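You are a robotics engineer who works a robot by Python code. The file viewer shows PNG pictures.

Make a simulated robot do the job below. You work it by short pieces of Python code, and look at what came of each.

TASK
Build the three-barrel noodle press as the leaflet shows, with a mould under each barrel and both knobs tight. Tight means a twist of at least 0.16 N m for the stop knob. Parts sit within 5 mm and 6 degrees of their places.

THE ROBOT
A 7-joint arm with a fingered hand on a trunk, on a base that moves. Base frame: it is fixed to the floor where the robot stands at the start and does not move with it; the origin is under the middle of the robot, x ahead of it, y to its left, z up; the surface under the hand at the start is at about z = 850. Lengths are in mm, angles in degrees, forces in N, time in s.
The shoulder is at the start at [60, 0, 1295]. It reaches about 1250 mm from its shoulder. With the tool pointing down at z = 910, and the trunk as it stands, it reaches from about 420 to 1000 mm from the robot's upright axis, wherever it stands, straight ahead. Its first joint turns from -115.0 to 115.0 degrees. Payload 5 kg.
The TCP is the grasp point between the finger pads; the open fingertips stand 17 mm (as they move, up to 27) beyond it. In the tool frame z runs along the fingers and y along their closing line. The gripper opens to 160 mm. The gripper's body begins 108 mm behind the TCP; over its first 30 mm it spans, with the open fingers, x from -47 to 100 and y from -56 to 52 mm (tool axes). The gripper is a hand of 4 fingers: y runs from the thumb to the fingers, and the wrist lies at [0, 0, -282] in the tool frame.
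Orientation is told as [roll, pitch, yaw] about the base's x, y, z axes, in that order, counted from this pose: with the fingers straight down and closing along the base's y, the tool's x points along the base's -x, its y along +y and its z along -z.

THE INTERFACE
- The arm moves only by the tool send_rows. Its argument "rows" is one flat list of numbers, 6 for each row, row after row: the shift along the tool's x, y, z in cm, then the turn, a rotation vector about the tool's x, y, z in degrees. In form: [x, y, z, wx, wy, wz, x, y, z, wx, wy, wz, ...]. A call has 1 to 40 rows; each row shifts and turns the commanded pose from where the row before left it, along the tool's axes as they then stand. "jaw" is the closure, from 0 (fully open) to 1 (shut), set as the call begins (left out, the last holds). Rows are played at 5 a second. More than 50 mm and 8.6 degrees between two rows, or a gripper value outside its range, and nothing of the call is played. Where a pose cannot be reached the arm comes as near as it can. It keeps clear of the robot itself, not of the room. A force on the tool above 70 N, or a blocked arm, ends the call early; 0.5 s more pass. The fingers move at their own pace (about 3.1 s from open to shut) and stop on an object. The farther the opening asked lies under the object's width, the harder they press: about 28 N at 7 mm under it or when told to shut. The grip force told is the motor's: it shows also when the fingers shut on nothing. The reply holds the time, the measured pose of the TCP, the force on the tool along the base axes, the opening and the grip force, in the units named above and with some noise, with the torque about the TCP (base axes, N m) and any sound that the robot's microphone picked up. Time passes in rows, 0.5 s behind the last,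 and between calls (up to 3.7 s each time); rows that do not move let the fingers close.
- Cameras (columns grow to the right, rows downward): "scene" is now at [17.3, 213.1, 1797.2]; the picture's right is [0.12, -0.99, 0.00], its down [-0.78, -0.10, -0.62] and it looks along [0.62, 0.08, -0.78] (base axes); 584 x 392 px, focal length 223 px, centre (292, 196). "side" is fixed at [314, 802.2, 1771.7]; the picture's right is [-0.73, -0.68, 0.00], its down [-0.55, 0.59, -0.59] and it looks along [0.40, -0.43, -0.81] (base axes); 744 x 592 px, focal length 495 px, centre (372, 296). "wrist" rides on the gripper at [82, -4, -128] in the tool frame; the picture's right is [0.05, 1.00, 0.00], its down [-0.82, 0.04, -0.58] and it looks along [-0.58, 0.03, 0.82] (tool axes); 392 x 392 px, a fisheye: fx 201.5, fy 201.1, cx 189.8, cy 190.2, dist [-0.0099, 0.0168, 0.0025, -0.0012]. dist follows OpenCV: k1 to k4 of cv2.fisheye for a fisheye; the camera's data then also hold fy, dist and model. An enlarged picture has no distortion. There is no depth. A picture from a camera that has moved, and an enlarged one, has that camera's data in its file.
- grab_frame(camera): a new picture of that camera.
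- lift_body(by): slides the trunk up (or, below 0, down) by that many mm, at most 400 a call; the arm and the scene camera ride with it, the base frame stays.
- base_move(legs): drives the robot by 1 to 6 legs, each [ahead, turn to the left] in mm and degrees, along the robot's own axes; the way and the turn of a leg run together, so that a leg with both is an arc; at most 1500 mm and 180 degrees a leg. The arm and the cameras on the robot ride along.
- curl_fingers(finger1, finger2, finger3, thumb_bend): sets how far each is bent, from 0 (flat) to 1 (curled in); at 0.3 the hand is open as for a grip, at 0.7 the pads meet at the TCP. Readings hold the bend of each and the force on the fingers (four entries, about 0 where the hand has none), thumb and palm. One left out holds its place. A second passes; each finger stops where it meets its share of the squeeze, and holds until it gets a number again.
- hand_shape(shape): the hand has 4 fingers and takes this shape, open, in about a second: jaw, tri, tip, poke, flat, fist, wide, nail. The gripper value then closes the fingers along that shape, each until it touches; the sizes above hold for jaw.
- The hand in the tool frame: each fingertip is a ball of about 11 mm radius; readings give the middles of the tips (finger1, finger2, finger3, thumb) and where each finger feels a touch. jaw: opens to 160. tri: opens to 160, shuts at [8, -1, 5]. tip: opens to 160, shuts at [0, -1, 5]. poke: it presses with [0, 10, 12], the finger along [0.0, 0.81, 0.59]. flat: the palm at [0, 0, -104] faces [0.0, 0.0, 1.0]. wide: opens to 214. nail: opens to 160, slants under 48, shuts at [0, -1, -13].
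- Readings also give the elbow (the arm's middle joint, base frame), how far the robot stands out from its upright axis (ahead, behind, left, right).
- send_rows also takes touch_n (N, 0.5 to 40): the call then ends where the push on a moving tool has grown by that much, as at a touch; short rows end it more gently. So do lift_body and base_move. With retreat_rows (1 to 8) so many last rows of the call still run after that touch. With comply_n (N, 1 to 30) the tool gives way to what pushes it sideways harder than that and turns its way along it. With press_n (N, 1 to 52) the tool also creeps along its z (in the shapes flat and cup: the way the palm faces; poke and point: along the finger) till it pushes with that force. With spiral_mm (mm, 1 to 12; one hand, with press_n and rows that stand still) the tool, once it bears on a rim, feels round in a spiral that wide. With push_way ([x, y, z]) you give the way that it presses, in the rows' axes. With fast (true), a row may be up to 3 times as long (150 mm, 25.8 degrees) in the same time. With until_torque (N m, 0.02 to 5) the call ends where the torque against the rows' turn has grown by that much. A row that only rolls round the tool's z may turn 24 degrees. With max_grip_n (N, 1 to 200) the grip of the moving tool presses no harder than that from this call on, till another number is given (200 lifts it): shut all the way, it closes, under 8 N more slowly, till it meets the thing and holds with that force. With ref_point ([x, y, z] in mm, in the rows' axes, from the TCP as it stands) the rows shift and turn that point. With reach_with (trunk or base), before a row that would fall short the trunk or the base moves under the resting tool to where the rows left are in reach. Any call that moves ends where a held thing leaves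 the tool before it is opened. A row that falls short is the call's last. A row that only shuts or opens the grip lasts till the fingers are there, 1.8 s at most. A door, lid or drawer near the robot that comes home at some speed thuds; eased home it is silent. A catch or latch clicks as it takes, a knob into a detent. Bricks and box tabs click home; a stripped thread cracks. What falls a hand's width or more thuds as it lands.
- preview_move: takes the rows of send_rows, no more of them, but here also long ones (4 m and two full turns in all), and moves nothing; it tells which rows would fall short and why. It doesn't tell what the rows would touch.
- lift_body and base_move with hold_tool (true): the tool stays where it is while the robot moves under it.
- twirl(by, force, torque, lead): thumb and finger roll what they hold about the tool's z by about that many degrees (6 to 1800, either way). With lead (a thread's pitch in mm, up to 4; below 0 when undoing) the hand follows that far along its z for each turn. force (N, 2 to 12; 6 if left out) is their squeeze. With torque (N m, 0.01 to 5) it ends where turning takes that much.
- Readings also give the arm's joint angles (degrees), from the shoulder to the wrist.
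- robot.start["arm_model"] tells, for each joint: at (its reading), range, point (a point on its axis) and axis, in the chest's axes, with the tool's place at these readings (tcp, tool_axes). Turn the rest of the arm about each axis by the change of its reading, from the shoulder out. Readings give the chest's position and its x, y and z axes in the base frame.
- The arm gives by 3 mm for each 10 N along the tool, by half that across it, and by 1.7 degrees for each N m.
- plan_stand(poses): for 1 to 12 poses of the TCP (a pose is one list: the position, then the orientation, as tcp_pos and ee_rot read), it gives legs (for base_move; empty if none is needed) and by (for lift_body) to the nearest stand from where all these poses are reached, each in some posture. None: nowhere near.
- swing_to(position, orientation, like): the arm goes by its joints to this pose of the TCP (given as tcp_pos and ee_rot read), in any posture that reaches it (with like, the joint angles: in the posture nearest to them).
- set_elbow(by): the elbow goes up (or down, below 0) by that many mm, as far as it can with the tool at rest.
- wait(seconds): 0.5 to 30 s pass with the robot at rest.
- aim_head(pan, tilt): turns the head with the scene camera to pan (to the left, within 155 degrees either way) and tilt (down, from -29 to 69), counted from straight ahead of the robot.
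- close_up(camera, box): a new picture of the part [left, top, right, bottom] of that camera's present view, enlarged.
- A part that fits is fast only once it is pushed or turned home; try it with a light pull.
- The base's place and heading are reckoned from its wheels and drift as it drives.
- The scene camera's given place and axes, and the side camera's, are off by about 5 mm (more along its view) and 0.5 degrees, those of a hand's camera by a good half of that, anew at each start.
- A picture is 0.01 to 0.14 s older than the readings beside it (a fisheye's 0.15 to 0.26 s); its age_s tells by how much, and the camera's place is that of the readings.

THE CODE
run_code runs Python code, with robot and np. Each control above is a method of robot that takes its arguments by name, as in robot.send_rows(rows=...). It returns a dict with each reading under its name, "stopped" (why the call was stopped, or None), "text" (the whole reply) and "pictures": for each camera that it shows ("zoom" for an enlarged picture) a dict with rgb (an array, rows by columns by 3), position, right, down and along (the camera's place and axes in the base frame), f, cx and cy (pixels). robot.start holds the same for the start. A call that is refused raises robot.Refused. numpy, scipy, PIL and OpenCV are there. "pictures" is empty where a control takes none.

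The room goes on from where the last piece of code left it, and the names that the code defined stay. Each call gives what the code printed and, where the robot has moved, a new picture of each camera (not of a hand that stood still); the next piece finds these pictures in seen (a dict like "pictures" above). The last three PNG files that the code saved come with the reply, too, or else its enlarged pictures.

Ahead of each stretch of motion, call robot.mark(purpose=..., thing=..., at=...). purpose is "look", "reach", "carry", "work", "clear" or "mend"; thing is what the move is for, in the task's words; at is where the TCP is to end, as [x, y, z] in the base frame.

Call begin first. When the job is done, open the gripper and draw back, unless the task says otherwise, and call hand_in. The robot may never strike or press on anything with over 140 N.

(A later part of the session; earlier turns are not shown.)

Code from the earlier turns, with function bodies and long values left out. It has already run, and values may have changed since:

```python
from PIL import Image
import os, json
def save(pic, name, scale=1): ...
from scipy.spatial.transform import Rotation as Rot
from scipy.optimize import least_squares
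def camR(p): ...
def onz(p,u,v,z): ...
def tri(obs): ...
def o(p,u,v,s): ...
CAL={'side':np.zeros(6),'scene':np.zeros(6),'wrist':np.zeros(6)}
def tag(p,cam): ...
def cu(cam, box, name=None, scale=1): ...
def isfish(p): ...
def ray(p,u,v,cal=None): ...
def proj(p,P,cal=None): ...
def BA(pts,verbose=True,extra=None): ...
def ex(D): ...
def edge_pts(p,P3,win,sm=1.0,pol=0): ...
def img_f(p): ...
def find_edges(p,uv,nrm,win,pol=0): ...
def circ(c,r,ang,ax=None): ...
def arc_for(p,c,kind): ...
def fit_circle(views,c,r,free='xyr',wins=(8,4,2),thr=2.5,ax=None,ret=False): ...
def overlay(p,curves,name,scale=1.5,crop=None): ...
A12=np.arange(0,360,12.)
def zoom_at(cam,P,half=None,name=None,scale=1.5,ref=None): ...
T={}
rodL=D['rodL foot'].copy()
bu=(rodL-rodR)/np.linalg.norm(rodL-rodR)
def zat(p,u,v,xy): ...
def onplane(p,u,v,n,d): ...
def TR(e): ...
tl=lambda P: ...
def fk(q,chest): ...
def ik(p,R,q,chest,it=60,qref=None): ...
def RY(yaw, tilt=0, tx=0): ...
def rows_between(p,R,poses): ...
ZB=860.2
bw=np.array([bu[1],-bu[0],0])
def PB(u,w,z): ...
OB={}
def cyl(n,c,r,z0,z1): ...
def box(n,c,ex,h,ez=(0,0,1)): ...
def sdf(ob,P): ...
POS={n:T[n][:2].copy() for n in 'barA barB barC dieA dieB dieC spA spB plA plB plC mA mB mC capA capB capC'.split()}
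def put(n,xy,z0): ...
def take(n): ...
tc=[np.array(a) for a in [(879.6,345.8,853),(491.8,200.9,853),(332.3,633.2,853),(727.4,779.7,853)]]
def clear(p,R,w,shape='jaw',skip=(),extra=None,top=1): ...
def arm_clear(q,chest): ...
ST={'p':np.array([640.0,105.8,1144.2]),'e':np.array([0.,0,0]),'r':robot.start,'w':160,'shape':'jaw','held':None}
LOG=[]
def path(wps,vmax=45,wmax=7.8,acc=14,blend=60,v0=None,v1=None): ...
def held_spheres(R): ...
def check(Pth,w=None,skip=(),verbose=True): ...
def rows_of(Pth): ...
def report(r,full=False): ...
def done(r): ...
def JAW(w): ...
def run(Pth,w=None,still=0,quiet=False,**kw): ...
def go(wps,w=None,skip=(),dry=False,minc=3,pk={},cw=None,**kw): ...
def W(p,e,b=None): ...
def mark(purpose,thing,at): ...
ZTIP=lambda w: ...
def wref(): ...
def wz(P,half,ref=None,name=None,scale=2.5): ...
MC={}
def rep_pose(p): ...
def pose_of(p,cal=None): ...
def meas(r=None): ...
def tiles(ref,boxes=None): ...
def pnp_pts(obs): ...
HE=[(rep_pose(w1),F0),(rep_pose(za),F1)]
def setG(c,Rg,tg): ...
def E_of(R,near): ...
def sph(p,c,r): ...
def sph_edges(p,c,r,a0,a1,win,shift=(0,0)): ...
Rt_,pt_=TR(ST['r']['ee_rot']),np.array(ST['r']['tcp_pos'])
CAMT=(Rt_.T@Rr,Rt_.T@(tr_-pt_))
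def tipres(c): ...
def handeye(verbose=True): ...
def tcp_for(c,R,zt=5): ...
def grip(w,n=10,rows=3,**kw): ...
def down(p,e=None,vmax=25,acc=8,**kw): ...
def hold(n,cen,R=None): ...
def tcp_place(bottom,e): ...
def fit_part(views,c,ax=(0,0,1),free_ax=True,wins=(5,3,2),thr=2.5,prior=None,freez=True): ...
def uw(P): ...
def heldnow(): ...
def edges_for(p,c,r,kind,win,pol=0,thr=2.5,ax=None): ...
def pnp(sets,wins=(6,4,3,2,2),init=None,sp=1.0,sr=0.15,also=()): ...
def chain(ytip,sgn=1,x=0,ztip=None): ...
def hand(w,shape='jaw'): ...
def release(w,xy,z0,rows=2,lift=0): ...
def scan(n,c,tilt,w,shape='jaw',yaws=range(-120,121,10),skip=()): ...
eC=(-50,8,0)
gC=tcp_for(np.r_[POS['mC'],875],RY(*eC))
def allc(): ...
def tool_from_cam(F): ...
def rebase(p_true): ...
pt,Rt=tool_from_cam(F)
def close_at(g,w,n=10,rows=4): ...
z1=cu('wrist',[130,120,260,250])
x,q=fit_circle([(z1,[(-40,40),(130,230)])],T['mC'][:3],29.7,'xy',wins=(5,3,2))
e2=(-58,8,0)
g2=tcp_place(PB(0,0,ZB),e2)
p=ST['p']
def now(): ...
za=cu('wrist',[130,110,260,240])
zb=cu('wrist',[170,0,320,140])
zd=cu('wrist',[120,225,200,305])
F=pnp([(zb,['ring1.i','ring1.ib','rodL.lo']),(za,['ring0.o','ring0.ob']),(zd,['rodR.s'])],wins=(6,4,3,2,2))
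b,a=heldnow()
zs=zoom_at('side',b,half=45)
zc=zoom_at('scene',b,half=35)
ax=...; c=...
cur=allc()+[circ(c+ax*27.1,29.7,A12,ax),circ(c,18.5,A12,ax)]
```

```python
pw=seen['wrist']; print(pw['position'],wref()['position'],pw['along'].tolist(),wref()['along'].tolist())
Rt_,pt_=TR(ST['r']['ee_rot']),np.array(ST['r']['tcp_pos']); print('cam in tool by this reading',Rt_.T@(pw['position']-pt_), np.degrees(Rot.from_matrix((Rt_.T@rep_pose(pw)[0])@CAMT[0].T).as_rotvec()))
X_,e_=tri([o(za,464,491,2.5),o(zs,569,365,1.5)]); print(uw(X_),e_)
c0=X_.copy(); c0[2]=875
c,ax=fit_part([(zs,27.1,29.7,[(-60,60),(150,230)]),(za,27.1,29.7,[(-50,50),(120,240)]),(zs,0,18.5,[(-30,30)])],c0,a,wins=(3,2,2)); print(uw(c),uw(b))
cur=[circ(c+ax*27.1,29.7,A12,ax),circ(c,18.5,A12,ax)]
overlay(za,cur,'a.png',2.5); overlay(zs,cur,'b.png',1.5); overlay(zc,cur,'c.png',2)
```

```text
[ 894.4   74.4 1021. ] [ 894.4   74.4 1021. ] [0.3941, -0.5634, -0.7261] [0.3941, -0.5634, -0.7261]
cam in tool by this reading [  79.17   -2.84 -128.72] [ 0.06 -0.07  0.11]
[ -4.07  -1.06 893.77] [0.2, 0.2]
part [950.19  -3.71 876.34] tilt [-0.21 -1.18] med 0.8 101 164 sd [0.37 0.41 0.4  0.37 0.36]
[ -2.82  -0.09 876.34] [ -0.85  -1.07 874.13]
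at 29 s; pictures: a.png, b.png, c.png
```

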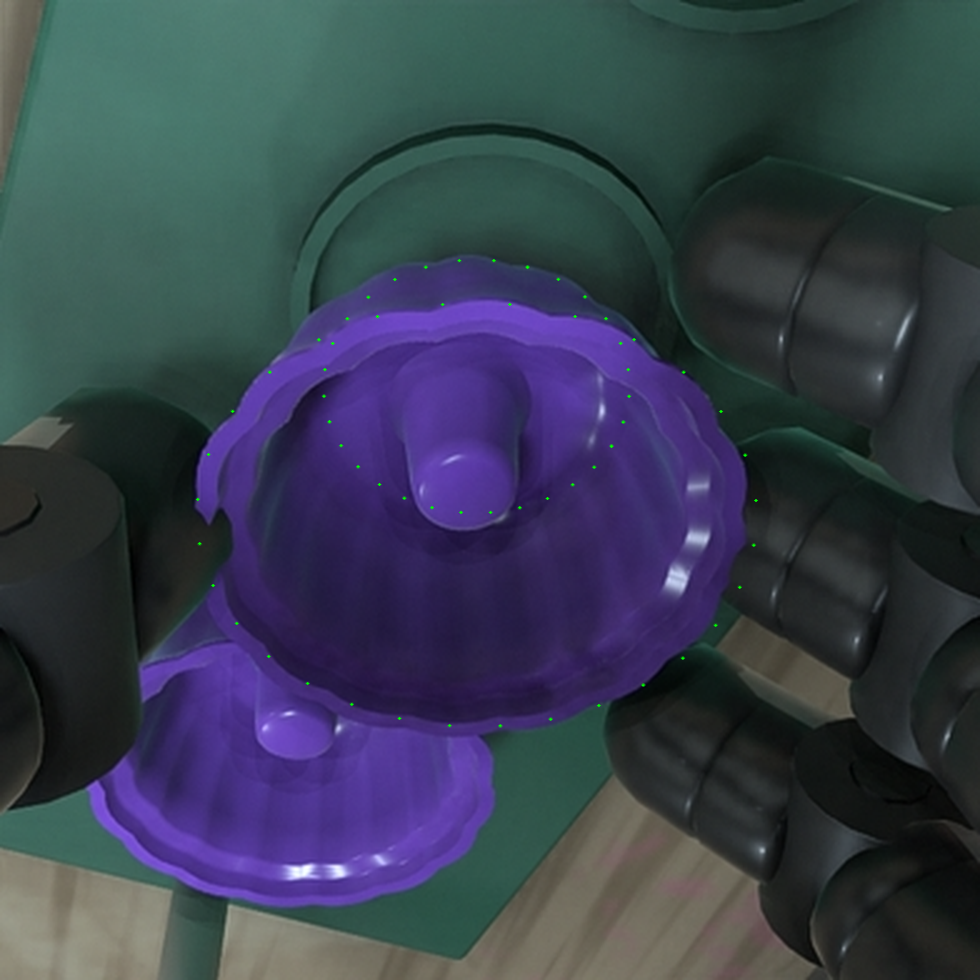

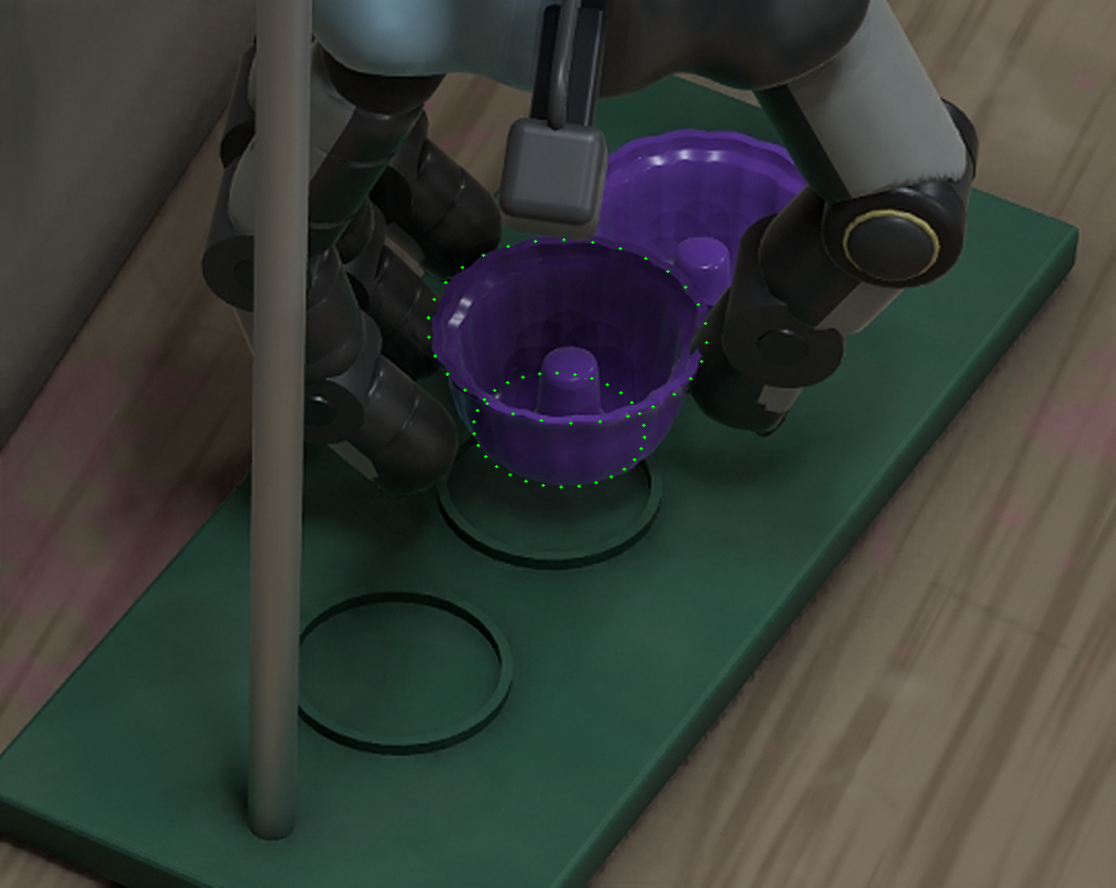

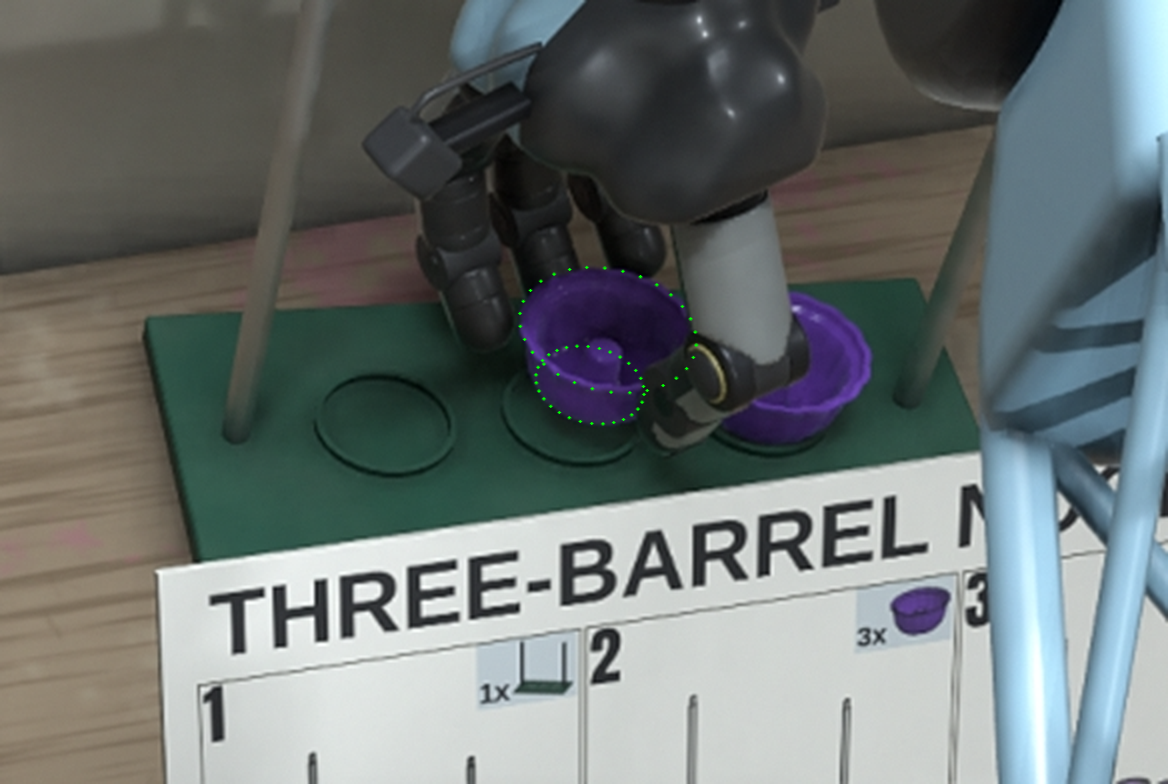

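```python
CT=[np.array([79.9,-4.2,-127.1]),np.array([80.75,-4.18,-127.6]),np.array([79.17,-2.84,-128.72])]; CR=[CAMT[0],Rt_.T@rep_pose(pw)[0]]
def done(r):
    global CAMT
    ST['r']=r; pw=wref(); R_,p_=TR(r['ee_rot']),np.array(r['tcp_pos'])
    CT.append(R_.T@(pw['position']-p_)); CR.append(R_.T@rep_pose(pw)[0])
    ST['cam']={k:v for k,v in pw.items() if k!='rgb'}
    LOG.append((ST['p'].copy(),ST['e'].copy(),{k:v for k,v in r.items() if k!='pictures'},ST['cam']))
def upd_camt():
    global CAMT
    CAMT=(Rot.from_matrix(np.array(CR)).mean().as_matrix(),np.mean(CT,0)); print('CAMT',CAMT[1],np.std(CT,0),len(CT))
HE.append((rep_pose(za),F))
d=bu*3.3+bw*0.4
mark('carry','mould',ST['p']+d-[0,0,15])
r=run(path([W(ST['p']+d+[0,0,-5],ST['e'],3),W(ST['p']+d+[0,0,-15.2],ST['e'])],vmax=6,acc=5))
mark('clear','mould',ST['p']+[0,0,60])
release(68,PB(0,0,0),ZB,rows=2)
rebase(now()[0])
eA=(85,8,0); gA=tcp_for(np.r_[POS['mA'],876],RY(*eA))
p=ST['p']; mark('reach','mould',gA)
r=go([W(p+[0,0,75],e2,35),W(PB(20,-120,990),(-55,8,0),80),W(PB(270,-135,1030),(-10,8,0),160),W(gA+[0,0,170],eA,110),W(gA+[0,0,30],eA)],w=70,skip=('base','table'),minc=1.5)
upd_camt(); print(now()[0])
```

```text
t 30.2 stop: None | tcp [948.63  -2.04 885.13] dp [ 0.81 -1.15 -0.97] drot [ 0.02 -0.2   0.23] | F [0.1, -0.3, -0.1] T [0.01, 0.01, -0.01] | w 45.7 grip 6.2
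   tips [[29.7, 31.4, 6.1], [0.4, 35.7, 7.2], [-30.9, 31.6, 6.4], [0.0, -35.9, 3.9]] ff [0.1, 3.4, 0.1, 0.1, 3.4, 0.1] q [-1.4, 69.9, 1.2, 59.2, -11.1, 47.0, -23.3] chest [0.8, -0.3, 1295.0] armclear (31.2, 'rodL', 13)
   > touch: [-, [-2.1, 27.9, 4.4], -, [1.8, -25.4, 0.7]]
   > joints allow a turn about the tool's z of: [220.0, -170.0]
rows 27 hand [(3.0, 'mC', 0, [0.0, 45.0, 6.0]), (18.0, 'mA', 26, [6.0, 44.0, 18.0]), (23.2, 'rodL', 2, [88.0, -4.0, -140.0]), (24.1, 'leafback', 6, [0.0, -66.0, -57.0])] arm (33.7, 'rodL', 13) q_end [-34.  51.  27. 112. -51.  21. -76.] j7 -81 -23 ikerr 0.0
t 37.7 stop: None | tcp [405.46 532.44 912.32] dp [-0.63 -2.57  1.37] drot [-0.06  0.27 -0.2 ] | F [-0.2, 0.3, 0.7] T [-0.01, 0.02, -0.01] | w 69.1 grip 0.1
   tips [[29.5, 45.8, 5.0], [-0.2, 45.2, 7.1], [-29.7, 46.4, 6.5], [-0.3, -47.1, 4.5]] ff [0.1, 0.0, 0.0, 0.0, 0.0, 0.0] q [-33.3, 50.5, 27.4, 112.4, -51.4, 21.0, -76.3] chest [0.8, -0.2, 1295.0] armclear (225.9, 'shelf', 1)
   > joints allow a turn about the tool's z of: [350.0, -110.0]
CAMT [  80.17   -3.77 -127.83] [0.71 0.66 0.53] 6
[406.42 531.42 912.91]
at 38 s; pictures: scene, wrist, side
```

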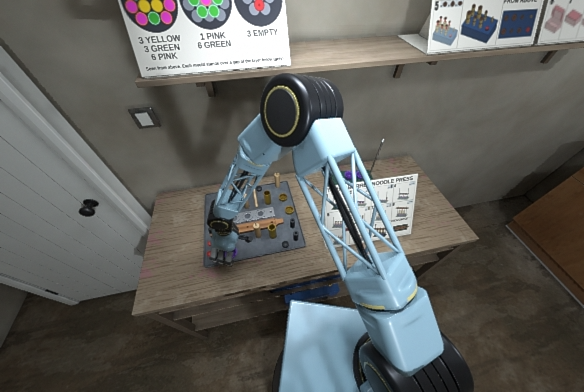

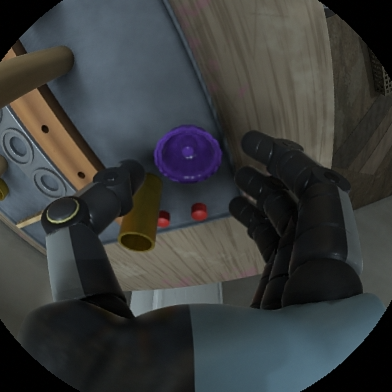

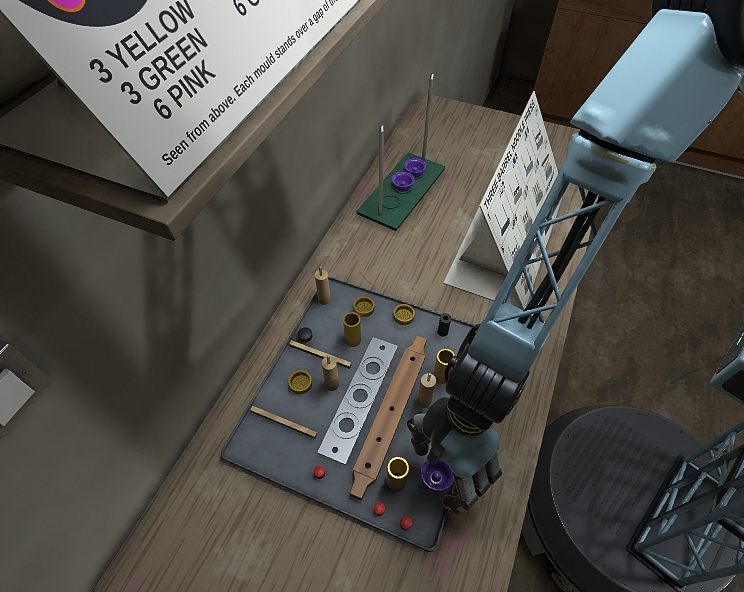

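```python
def visible(p,P,own=(),w=None):
    t=pose_of(p)[1]; d=P-t; L=np.linalg.norm(d,axis=1); u=d/L[:,None]; ok=np.ones(len(P),bool)
    S=hand(ST['w'],ST['shape']); 
    if p['cam']=='wrist': S=S[S[:,0]<55]
    if ST['held'] is not None and 'held' not in own: S=np.r_[S,ST['held']]
    R=RY(*ST['e']); C=S[:,:3]@R.T+ST['p']
    s=((C-t)@u.T); dist=np.sqrt(np.maximum(((C-t)**2).sum(1)[:,None]-s**2,0))
    ok&=~((dist<S[:,3:4]+3.5)&(s>0)&(s<L[None,:])).any(0)
    ss=np.arange(3,330,3.)
    Q=(P[:,None,:]-u[:,None,:]*np.minimum(ss[None,:],L[:,None])[:,:,None]).reshape(-1,3)
    for n,ob in OB.items():
        if n in own or n in('table','wall','base') or n.startswith('rim'): continue
        if n in('plate','beam','beamh') and any(k in own for k in('plate','beam')) and n.startswith(own[0][:4]): continue
        ok&=(sdf(ob,Q).reshape(len(P),-1)>0.8).all(1)
    return ok
def owner(n):
    k=n.split('.')[0]
    return (k,) if not k.startswith('ring') else ('base',)
def pts_for(p,c,r,kind,ax=None):
    if isinstance(kind,str) and kind=='sil':
        t=pose_of(p)[1]; d=t[:2]-c[:2]; L=np.linalg.norm(d); a0=np.arctan2(d[1],d[0]); da=np.arccos(r/L); Ps=[];Ts=[];Os=[]
        for s in (1,-1):
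            u=np.array([np.cos(a0+s*da),np.sin(a0+s*da),0]); P=np.c_[np.tile(c[:2]+r*u[:2],(30,1)),np.linspace(c[2],c[3],30)]
            Ps.append(P);Ts.append(P+[0,0,.5]);Os.append(P+u*.5)
        return np.concatenate(Ps),np.concatenate(Ts),np.concatenate(Os)
    ang=arc_for(p,c,kind); return circ(c,r,ang,ax),circ(c,r,ang+.5,ax),circ(c,r+.5,ang,ax)
def edges_at(p,P,Tn,On,win,pol=0,thr=2.5):
    uv=proj(p,P); t=proj(p,Tn)-uv; n=np.c_[t[:,1],-t[:,0]]; n/=np.linalg.norm(n,axis=1)[:,None]; n*=np.sign((n*(proj(p,On)-uv)).sum(1))[:,None]
    e,st=find_edges(p,uv,n,win,pol); m=st>thr
    return P[m],n[m],e[m]
def tile_for(ref,P,margin=8):
    uv=proj(ref,P); lo,hi=uv.min(0)-margin,uv.max(0)+margin; c=(lo+hi)/2; h=max((hi-lo).max()/2,33); h=min(h,120)
    c=np.clip(c,h,392-h); return cu('wrist',[c[0]-h,c[1]-h,c[0]+h,c[1]+h])
def autopnp(names=None,maxd=420,wins=(1.6,0.9,0.45,0.35),show=None,add=True,maxn=14):
    ref=wref(); R0_,t0=pose_of(ref); items=[]
    for n,v in MC.items():
        if names is not None and not any(n.startswith(k) for k in names): continue
        k=owner(n)[0]
        if k not in OB: continue
        P,Tn,On=pts_for(ref,*v[:3]); cc=(P-t0)@R0_; ang=np.degrees(np.arctan2(np.hypot(cc[:,0],cc[:,1]),cc[:,2]))
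        m=(ang<47)&(np.linalg.norm(cc,axis=1)<maxd)
        if m.sum()<12: continue
        m[m]=visible(ref,P[m],owner(n))
        if m.sum()>=12: items.append((np.linalg.norm(cc[m],axis=1).mean(),n,P[m],Tn[m],On[m],v[3] if len(v)>3 else 0))
    items.sort(key=lambda a:a[0]); groups={}
    for it in items:
        g=it[1].split('.')[0] if not it[1].startswith(('plate','beam','rod')) else it[1]
        if g in groups or len(groups)<maxn: groups.setdefault(g,[]).append(it)
    sets=[(tile_for(ref,np.concatenate([it[2] for it in its])),its) for its in groups.values()]
    pics=[s[0] for s in sets]+[ref]; x=np.zeros(6)
    def setp(x):
        Fx=(R0_@Rot.from_rotvec(np.radians(x[3:])).as_matrix(),t0+R0_@x[:3])
        for p in pics: p['fix']=Fx
    for win in wins:
        setp(x); E=[]
        for p,its in sets:
            for dd,n,P,Tn,On,pol in its:
                pxmm=p['f']/dd; e=edges_at(p,P,Tn,On,max(2,win*pxmm),pol,thr=1.5)
                if len(e[0]): E.append((p,*e,max(1,p['f']/600)))
        def f(y):
            setp(y); return np.concatenate([((proj(p,P)-e)*n).sum(1)/k for p,P,n,e,k in E])
        def g(y):
            r=f(y); return np.r_[np.sign(r)*np.sqrt(np.log1p((r/.5)**2))*.5,y[:3]/1.0,y[3:]/0.12]
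        s=least_squares(g,x); x=s.x
    res=f(x); Fx=ref['fix']; pt,Rt=tool_from_cam(Fx); pn=tool_from_cam((R0_,t0))[0]
    print('autopnp',list(groups),'\n  adj',x,'med',np.median(abs(res)).round(2),(abs(res)<1).sum(),len(res),'tool',pt,'vs cam',pt-pn,'vs cmd',pt-ST['p'],'e',E_of(Rt,ST['e']))
    if add: HE.append((rep_pose(ref),Fx))
    if show:
        ims=[]
        for p,its in sets[:9]:
            overlay(p,[it[2][::2] for it in its],'_t.png',1.0); ims.append(np.array(Image.open('_t.png')))
        os.remove('_t.png')
        while len(ims)%3: ims.append(ims[0]*0)
        Image.fromarray(np.concatenate([np.concatenate(ims[i:i+3],1) for i in range(0,len(ims),3)])).save(show)
    ST['F']=Fx; return pt,Rt
for n in ('mB','mC'): MC.pop(n+'.o',None)
for n in ('barA','barB','barC'): MC[n+'.s']=(np.r_[T[n][:2],865,925],17.52,'sil')
for n in ('plA','plB','plC'): MC[n+'.s']=(np.r_[T[n][:2],865,940],13.96,'sil')
pt,Rt=autopnp(show='a.png',wins=(2.5,1.5,.8,.45,.35))
setG(*handeye()); print(tool_from_cam(ST['F'])[0], now()[0])
zs=zoom_at('side',PB(-30,0,875),half=45)
for k in (0,-1):
    c,ax=fit_part([(zs,27.1,29.7,[(-180,180)] if k==0 else [(60,300)])],PB(66.2*k-1,0,ZB),freez=False,wins=(4,3,2)); print(uw(c))
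overlay(zs,[circ(PB(66.2*k,0,ZB+27.1),29.7,A12) for k in (0,-1)],'c.png',1.5)
```

```text
autopnp ['mA', 'barC', 'beam.bar hM', 'beam.bar h1', 'capA', 'capB', 'plate.h1'] 
  adj [ 2.45  1.14  2.39  0.03  0.   -0.21] med 0.12 702 737 tool [404.08 533.91 911.9 ] vs cam [-2.34  2.5  -1.  ] vs cmd [-2.   -1.1   0.95] e [84.96  8.06 -0.08]
X [-1.34 -1.3   3.51 -0.13  0.29 -0.13] G [-1.98  1.88 -0.81  0.06  0.1  -0.17] 
 sd [0.3  0.42 0.63 0.06 0.07 0.07 0.36 0.34 0.69 0.04 0.05 0.04] 
 [[ 0.15  1.38 -1.45  0.11  0.09  0.01]
 [ 0.49 -0.84 -0.37  0.   -0.16 -0.09]
 [-0.73  0.26  0.1  -0.07 -0.03  0.07]
 [-0.15 -1.24  0.03 -0.15  0.23  0.01]
 [-0.33  0.66  0.26  0.02 -0.04 -0.08]
 [ 0.56 -0.28  0.57 -0.03 -0.02  0.13]]
[404.46 532.21 914.16] [405.   531.93 914.73]
part [951.41  -3.22 860.2 ] tilt [-0.11 -0.18] med 0.52 108 121 sd [0.23 0.23 0.   0.39 0.36]
[ -2.58   1.19 860.2 ]
part [963.91 -68.19 860.2 ] tilt [-0.03 -0.28] med 0.49 68 81 sd [0.24 0.23 0.   0.66 0.74]
[-68.74   0.46 860.2 ]
at 38 s; pictures: a.png, c.png
```

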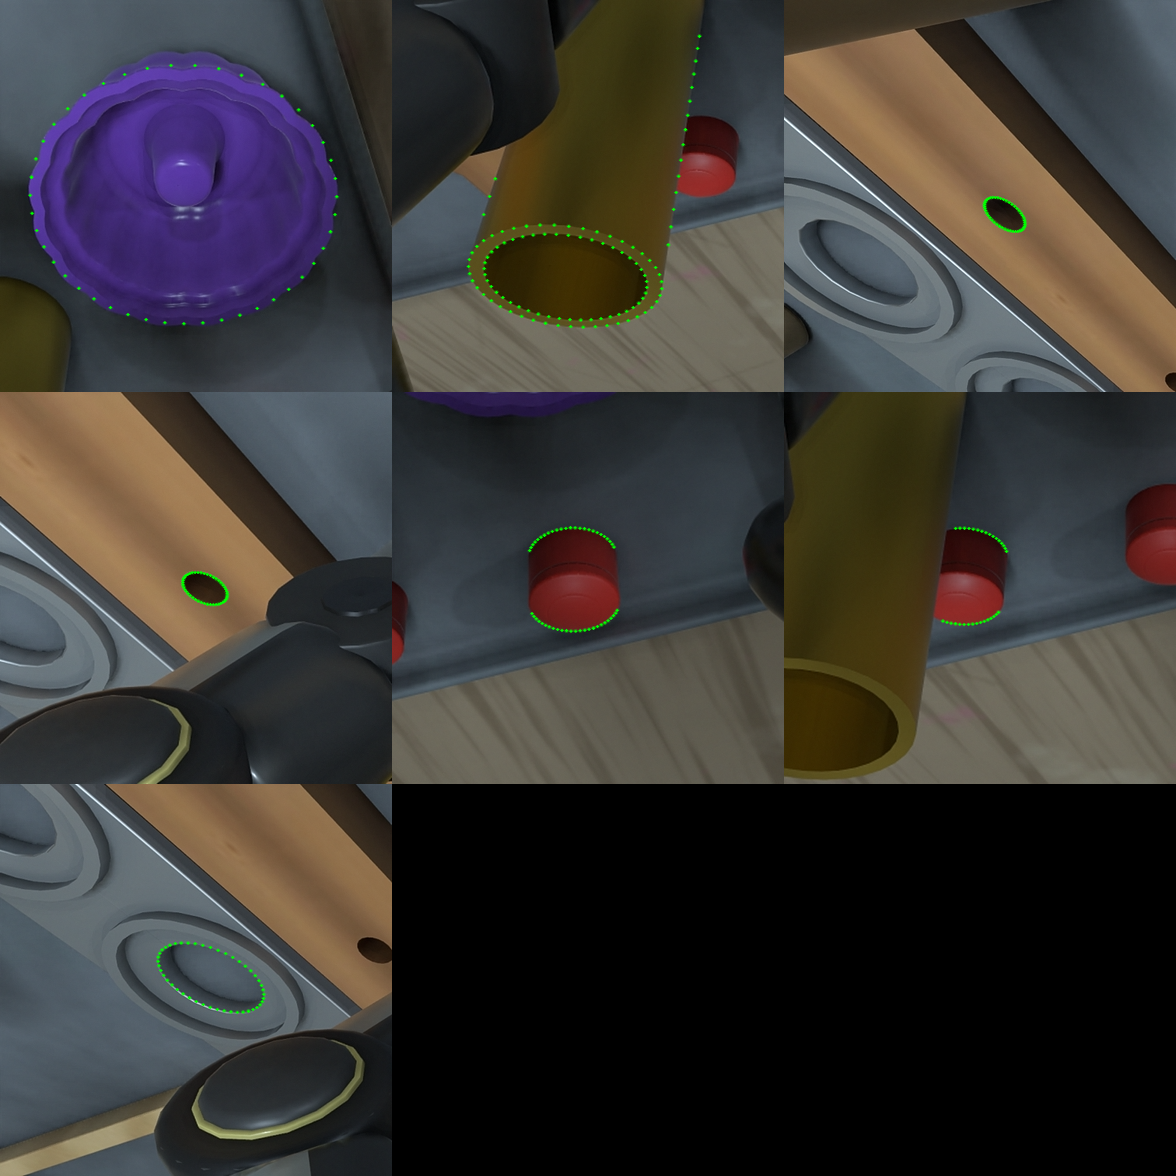

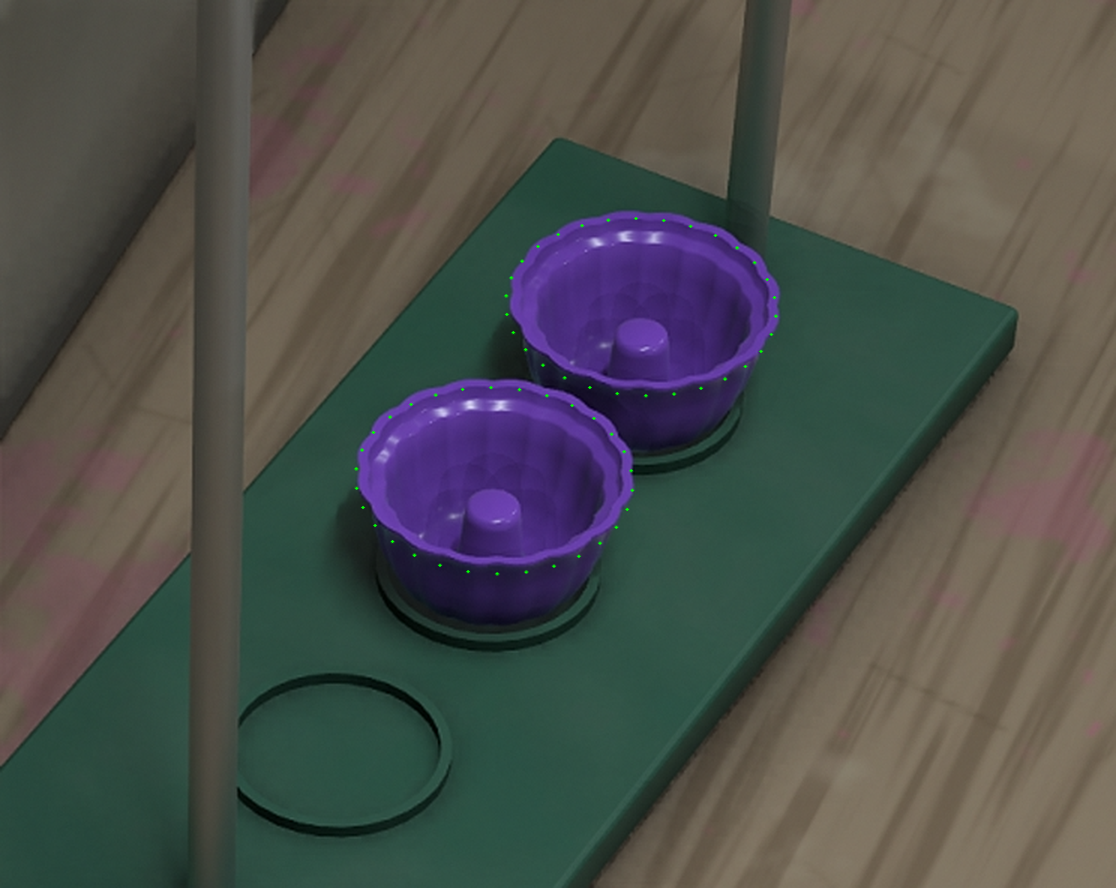

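```python
TOUCH=[(np.array(LOG[4][2]['tcp_pos'])+TR(LOG[4][2]['ee_rot'])@np.array([36.6,31.1,19.5]),860.2)]; print(LOG[4][2]['t'],TOUCH)
def handeye(verbose=True):
    def unpack(x): return x[:6],Rot.from_rotvec(np.radians(x[9:12])).as_matrix(),x[6:9]
    c0=np.array([700,300,900.])
    def f(x):
        c,Rg,tg=unpack(x); r=[]
        for i,((R,t),(Rf,tf)) in enumerate(HE):
            R2=Rg@R@Rot.from_rotvec(np.radians(c[3:])).as_matrix(); t2=Rg@(t+R@c[:3]-c0)+c0+tg
            a=np.array([0,0,150.]); k=3 if i==0 else 1
            r+=list(((t2+R2@a)-(tf+Rf@a))/0.6/k)+list(np.degrees(Rot.from_matrix(Rf@R2.T).as_rotvec())/0.12)
        return np.r_[r,c/[2.2,2.2,3.5,.25,.25,.25],tg/3,x[9:12]/.25,np.concatenate(tipres(c))/1.2,[((Rg@(P-c0)+c0+tg)[2]-z)/0.6 for P,z in TOUCH]]
    s=least_squares(f,np.zeros(12),loss='soft_l1'); c,Rg,tg=unpack(s.x)
    sd=np.sqrt(np.diag(np.linalg.inv(s.jac.T@s.jac)))
    if verbose: print('X',c,'G',s.x[6:],'\n sd',sd,'\n',(s.fun[:6*len(HE)].reshape(-1,6)*[.6,.6,.6,.12,.12,.12]).round(2)[-6:], s.fun[-len(TOUCH):]*.6)
    return c,Rg,c0+tg-Rg@c0
setG(*handeye()); pt=tool_from_cam(ST['F'])[0]; print(pt)
rebase(pt); gA=tcp_for(np.r_[POS['mA'],875.5],RY(*eA)); mark('reach','mould',gA)
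run(path([W(gA+[0,0,18],eA,10),W(gA,eA)],vmax=14,acc=9))
r=grip(44,10)
z1=cu('wrist',[130,120,260,250])
x,q=fit_circle([(z1,[(-40,40),(130,230)])],T['mA'][:3],29.7,'xy',wins=(5,3,2)); print(x,q,T['mA'])
overlay(z1,[circ(x[:3],29.7,A12)],'a.png',2)
ST['w']=54
take('mA'); hold('mA',np.r_[x[:2],x[2]-27.1]); print(ST['hb'])
ST['hb']=np.array([3.0,1.2,27.5])
e1=(85,8,0); g1=tcp_place(PB(66.2,0,ZB),e1); print(g1)
mark('carry','mould',g1)
p=ST['p']
wps=[W(p+[0,0,165],eA,90),W(PB(270,-135,1030),(85,8,0),160),W(PB(60,-118,975),e1,80),W(g1+[0,0,60]-bu*6,e1,40),W(g1+[0,0,14],e1)]
go(wps,skip=('table','rim1'),minc=3,dry=True)
```

```text
14.4 [(array([984.02, -25.64, 863.22]), 860.2)]
X [-1.46 -1.08  2.91 -0.13  0.29 -0.13] G [-1.73  2.1  -1.58  0.06  0.11 -0.17] 
 sd [0.32 0.4  0.61 0.06 0.08 0.07 0.49 0.48 0.6  0.05 0.06 0.06] 
 [[ 0.1   0.5  -0.53  0.1   0.08  0.01]
 [ 0.51 -0.51 -0.51  0.01 -0.17 -0.09]
 [-0.65  0.69 -0.11 -0.06 -0.03  0.07]
 [-0.16 -0.91 -0.14 -0.15  0.22  0.  ]
 [-0.3   1.03  0.05  0.02 -0.05 -0.08]
 [ 0.9  -0.31  0.44 -0.04 -0.03  0.13]] [0.57]
[404.36 532.45 913.57]
t 39.0 stop: None | tcp [404.94 537.9  881.02] dp [-1.14  2.89  0.57] drot [-0.04  0.11 -0.17] | F [-0.1, -0.3, 0.6] T [0.02, 0.0, -0.03] | w 69.1 grip 0.1
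   tips [[29.5, 45.8, 5.0], [-0.2, 45.2, 7.1], [-29.7, 46.4, 6.5], [-0.3, -47.1, 4.5]] ff [0.0, 0.0, 0.0, 0.0, 0.0, 0.1] q [-35.7, 53.6, 24.4, 110.7, -53.2, 18.6, -74.6] chest [0.6, -0.1, 1295.0] armclear (222.5, 'shelf', 1)
   > joints allow a turn about the tool's z of: [350.0, -110.0]
t 44.6 stop: None | tcp [404.53 536.8  879.22] dp [-1.55  1.79 -1.23] drot [-0.03  0.21 -0.06] | F [-2.0, -0.1, -0.6] T [-0.01, 0.02, 0.05] | w 55.0 grip 10.0
   tips [[29.8, 37.7, 5.5], [-0.1, 43.9, 6.0], [-29.9, 37.3, 5.3], [-0.6, -35.5, 3.0]] ff [0.0, 2.5, 0.0, 0.0, 0.1, 0.1] q [-35.7, 53.6, 24.4, 110.7, -53.2, 18.7, -74.6] chest [0.6, -0.0, 1295.0] armclear (222.5, 'shelf', 1)
   > mean force: [-2.43, -0.34, -0.31]
   > touch: [-, [-6.6, 43.8, 17.8], -, -]
   > joints allow a turn about the tool's z of: [350.0, -110.0]
[405.95 535.68 879.3   29.7 ] (1.03, 15, 32) [406.64 535.66 879.3   29.7 ]
[ 4.73 -1.61 26.62]
[937.6   62.98 887.85]
rows 24 hand [(3.1, 'mC', 23, [23.0, -3.0, 14.0]), (14.9, 'leafback', 14, [30.0, 60.0, -46.0]), (17.8, 'rodL', 21, [-38.0, 14.0, -120.0]), (25.7, 'barC', 0, [-12.0, -15.0, 19.0])] arm (46.4, 'rodL', 13) q_end [  17.   77.   43.   58.  -41.   58. -155.] j7 -155 -75 ikerr 0.0002
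at 45 s; pictures: scene, wrist, side, a.png
```

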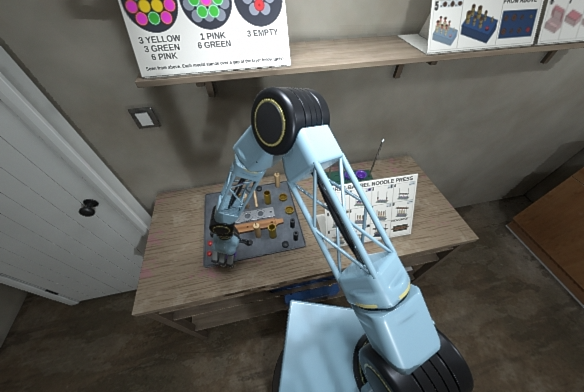

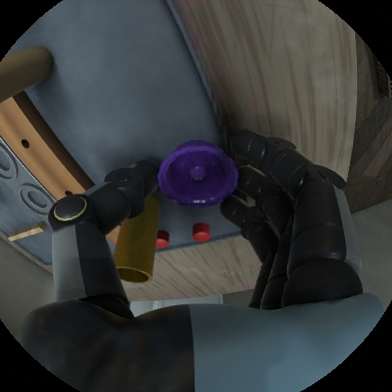

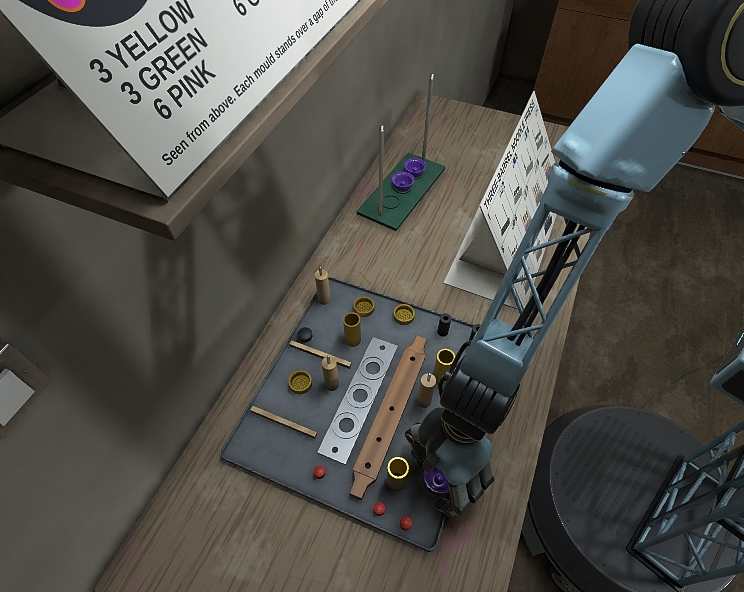

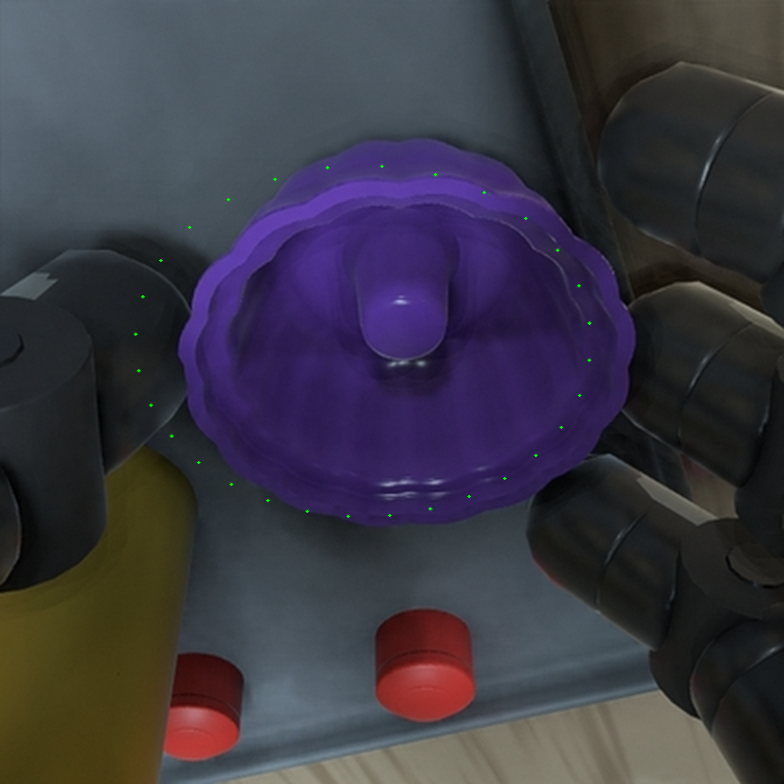

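```python
mark('mend','mould',ST['p']+RY(*eA)@[0,4,0]+[0,0,2])
ST['w']=44
d=RY(*eA)@[0,4.5,0]+[0,0,2]
r=run([np.r_[ST['p']+d*t,ST['e']] for t in (.5,1,1,1)],w=44,max_grip_n=10)
z1=cu('wrist',[130,120,260,250],'a.png',2)
for i in range(4):
    a,b=tc[i].copy(),tc[(i+1)%4].copy(); a[2]=b[2]=857; box(f'rim{i}',(a+b)/2,b-a,[np.linalg.norm(b-a)/2,5,6.5])
print([ (l[2]['t'],np.round(l[2]['tcp_pos'],1).tolist()) for l in LOG[-4:]])
```

```text
t 46.8 stop: None | tcp [401.44 538.61 882.23] dp [-0.15  3.2  -0.22] drot [-0.04  0.11 -0.17] | F [-0.2, 0.4, -0.6] T [-0.02, -0.01, -0.03] | w 44.5 grip 6.2
   tips [[29.5, 28.5, 4.6], [0.0, 38.5, 6.8], [-30.2, 28.8, 5.2], [0.1, -31.8, 3.4]] ff [0.3, 6.0, 0.0, 0.0, 6.1, 0.0] q [-36.2, 53.1, 24.2, 111.2, -53.2, 18.4, -74.0] chest [0.7, -0.0, 1295.0] armclear (225.4, 'shelf', 1)
   > mean force: [0.1, -0.02, 0.07]
   > touch: [-, [0.3, 31.7, 3.4], -, [-1.0, -22.5, 0.9]]
   > joints allow a turn about the tool's z of: [350.0, -110.0]
[(37.7, [405.3, 530.2, 914.2]), (39.0, [406.0, 534.9, 881.8]), (44.6, [405.6, 533.8, 880.0]), (46.8, [402.5, 535.6, 883.0])]
at 47 s; pictures: scene, wrist, side, a.png
```

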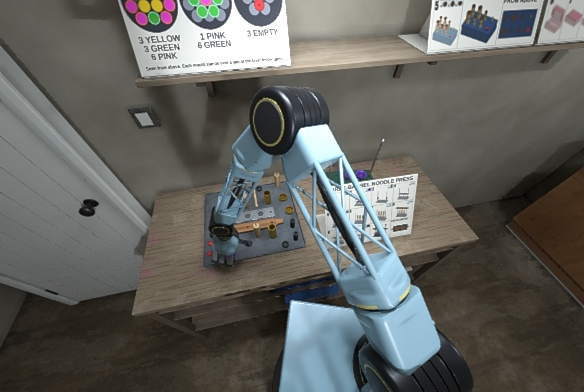

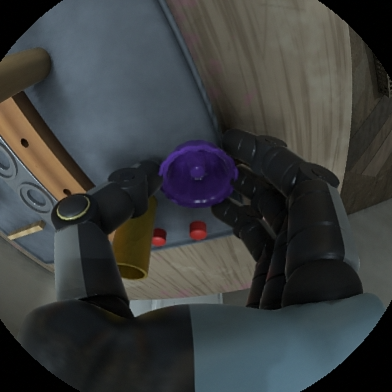

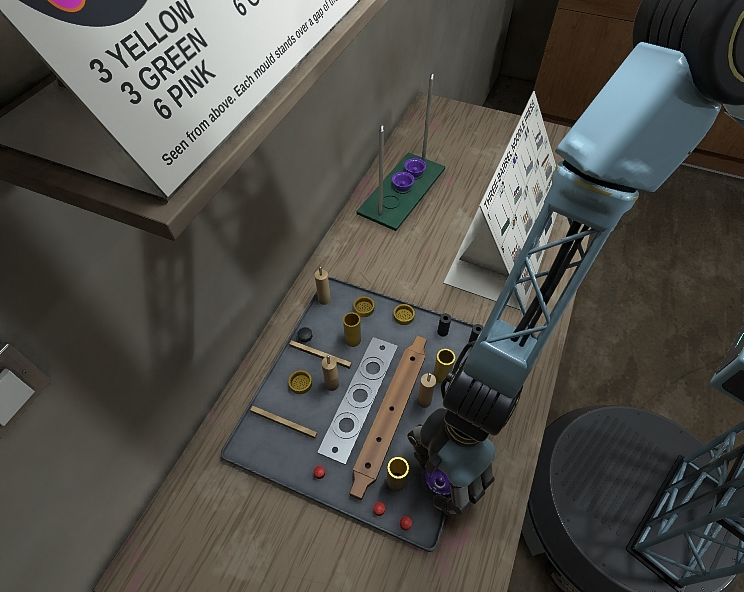

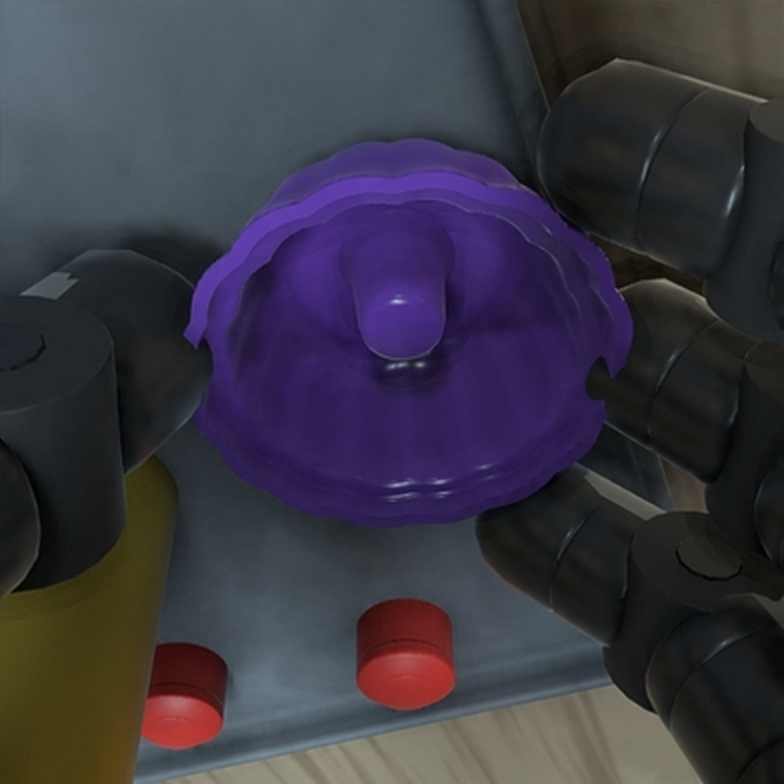

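```python
pm,Rm=meas(); ST['w']=54
hold('mA',pm+Rm@np.array([3.0,3.5,27.5]))
rebase((pm+now()[0])/2)
g1=tcp_place(PB(66.2,0,ZB),e1)+bu*1.5; mark('carry','mould',g1)
p=ST['p']
wps=[W(p+[0,0,165],eA,90),W(PB(270,-128,1030),(85,8,0),160),W(PB(60,-115,975),e1,80),W(g1+[0,0,62]-bu*4,e1,40),W(g1+[0,0,16],e1)]
r=go(wps,skip=('table','rim1'),minc=3)
za=cu('wrist',[130,110,260,240],'a.png',2.5); b,a=heldnow()
zs=zoom_at('side',b,half=45,name='b.png'); zc=zoom_at('scene',b,half=35,name='c.png',scale=2)
```

```text
rows 24 hand [(7.5, 'mC', 23, [22.0, 2.0, 15.0]), (13.7, 'rodL', 22, [-30.0, 37.0, 6.0]), (20.1, 'leafback', 14, [30.0, 60.0, -46.0]), (26.0, 'barC', 0, [0.0, -45.0, -7.0])] arm (46.8, 'rodL', 13) q_end [  17.   77.   43.   58.  -41.   58. -155.] j7 -155 -75 ikerr 0.0002
t 52.2 stop: None | tcp [939.68  65.18 903.22] dp [ 0.08  0.93 -0.63] drot [-0.15 -0.07 -0.2 ] | F [-0.2, 0.7, 0.1] T [-0.03, 0.0, 0.0] | w 44.8 grip 3.6
   tips [[30.5, 31.6, 5.1], [0.6, 37.8, 7.0], [-29.7, 30.3, 6.2], [0.6, -33.3, 4.3]] ff [0.0, 3.6, 0.0, 0.1, 3.2, 0.0] q [16.4, 76.6, 42.2, 57.0, -40.0, 57.8, -155.7] chest [0.7, -0.3, 1295.0] armclear (47.7, 'rodL', 13)
   > touch: [-, [-0.5, 29.1, 4.1], -, [-1.1, -24.4, 1.3]]
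   > joints allow a turn about the tool's z of: [360.0, -20.0]
at 52 s; pictures: scene, wrist, side, a.png, b.png, c.png
```

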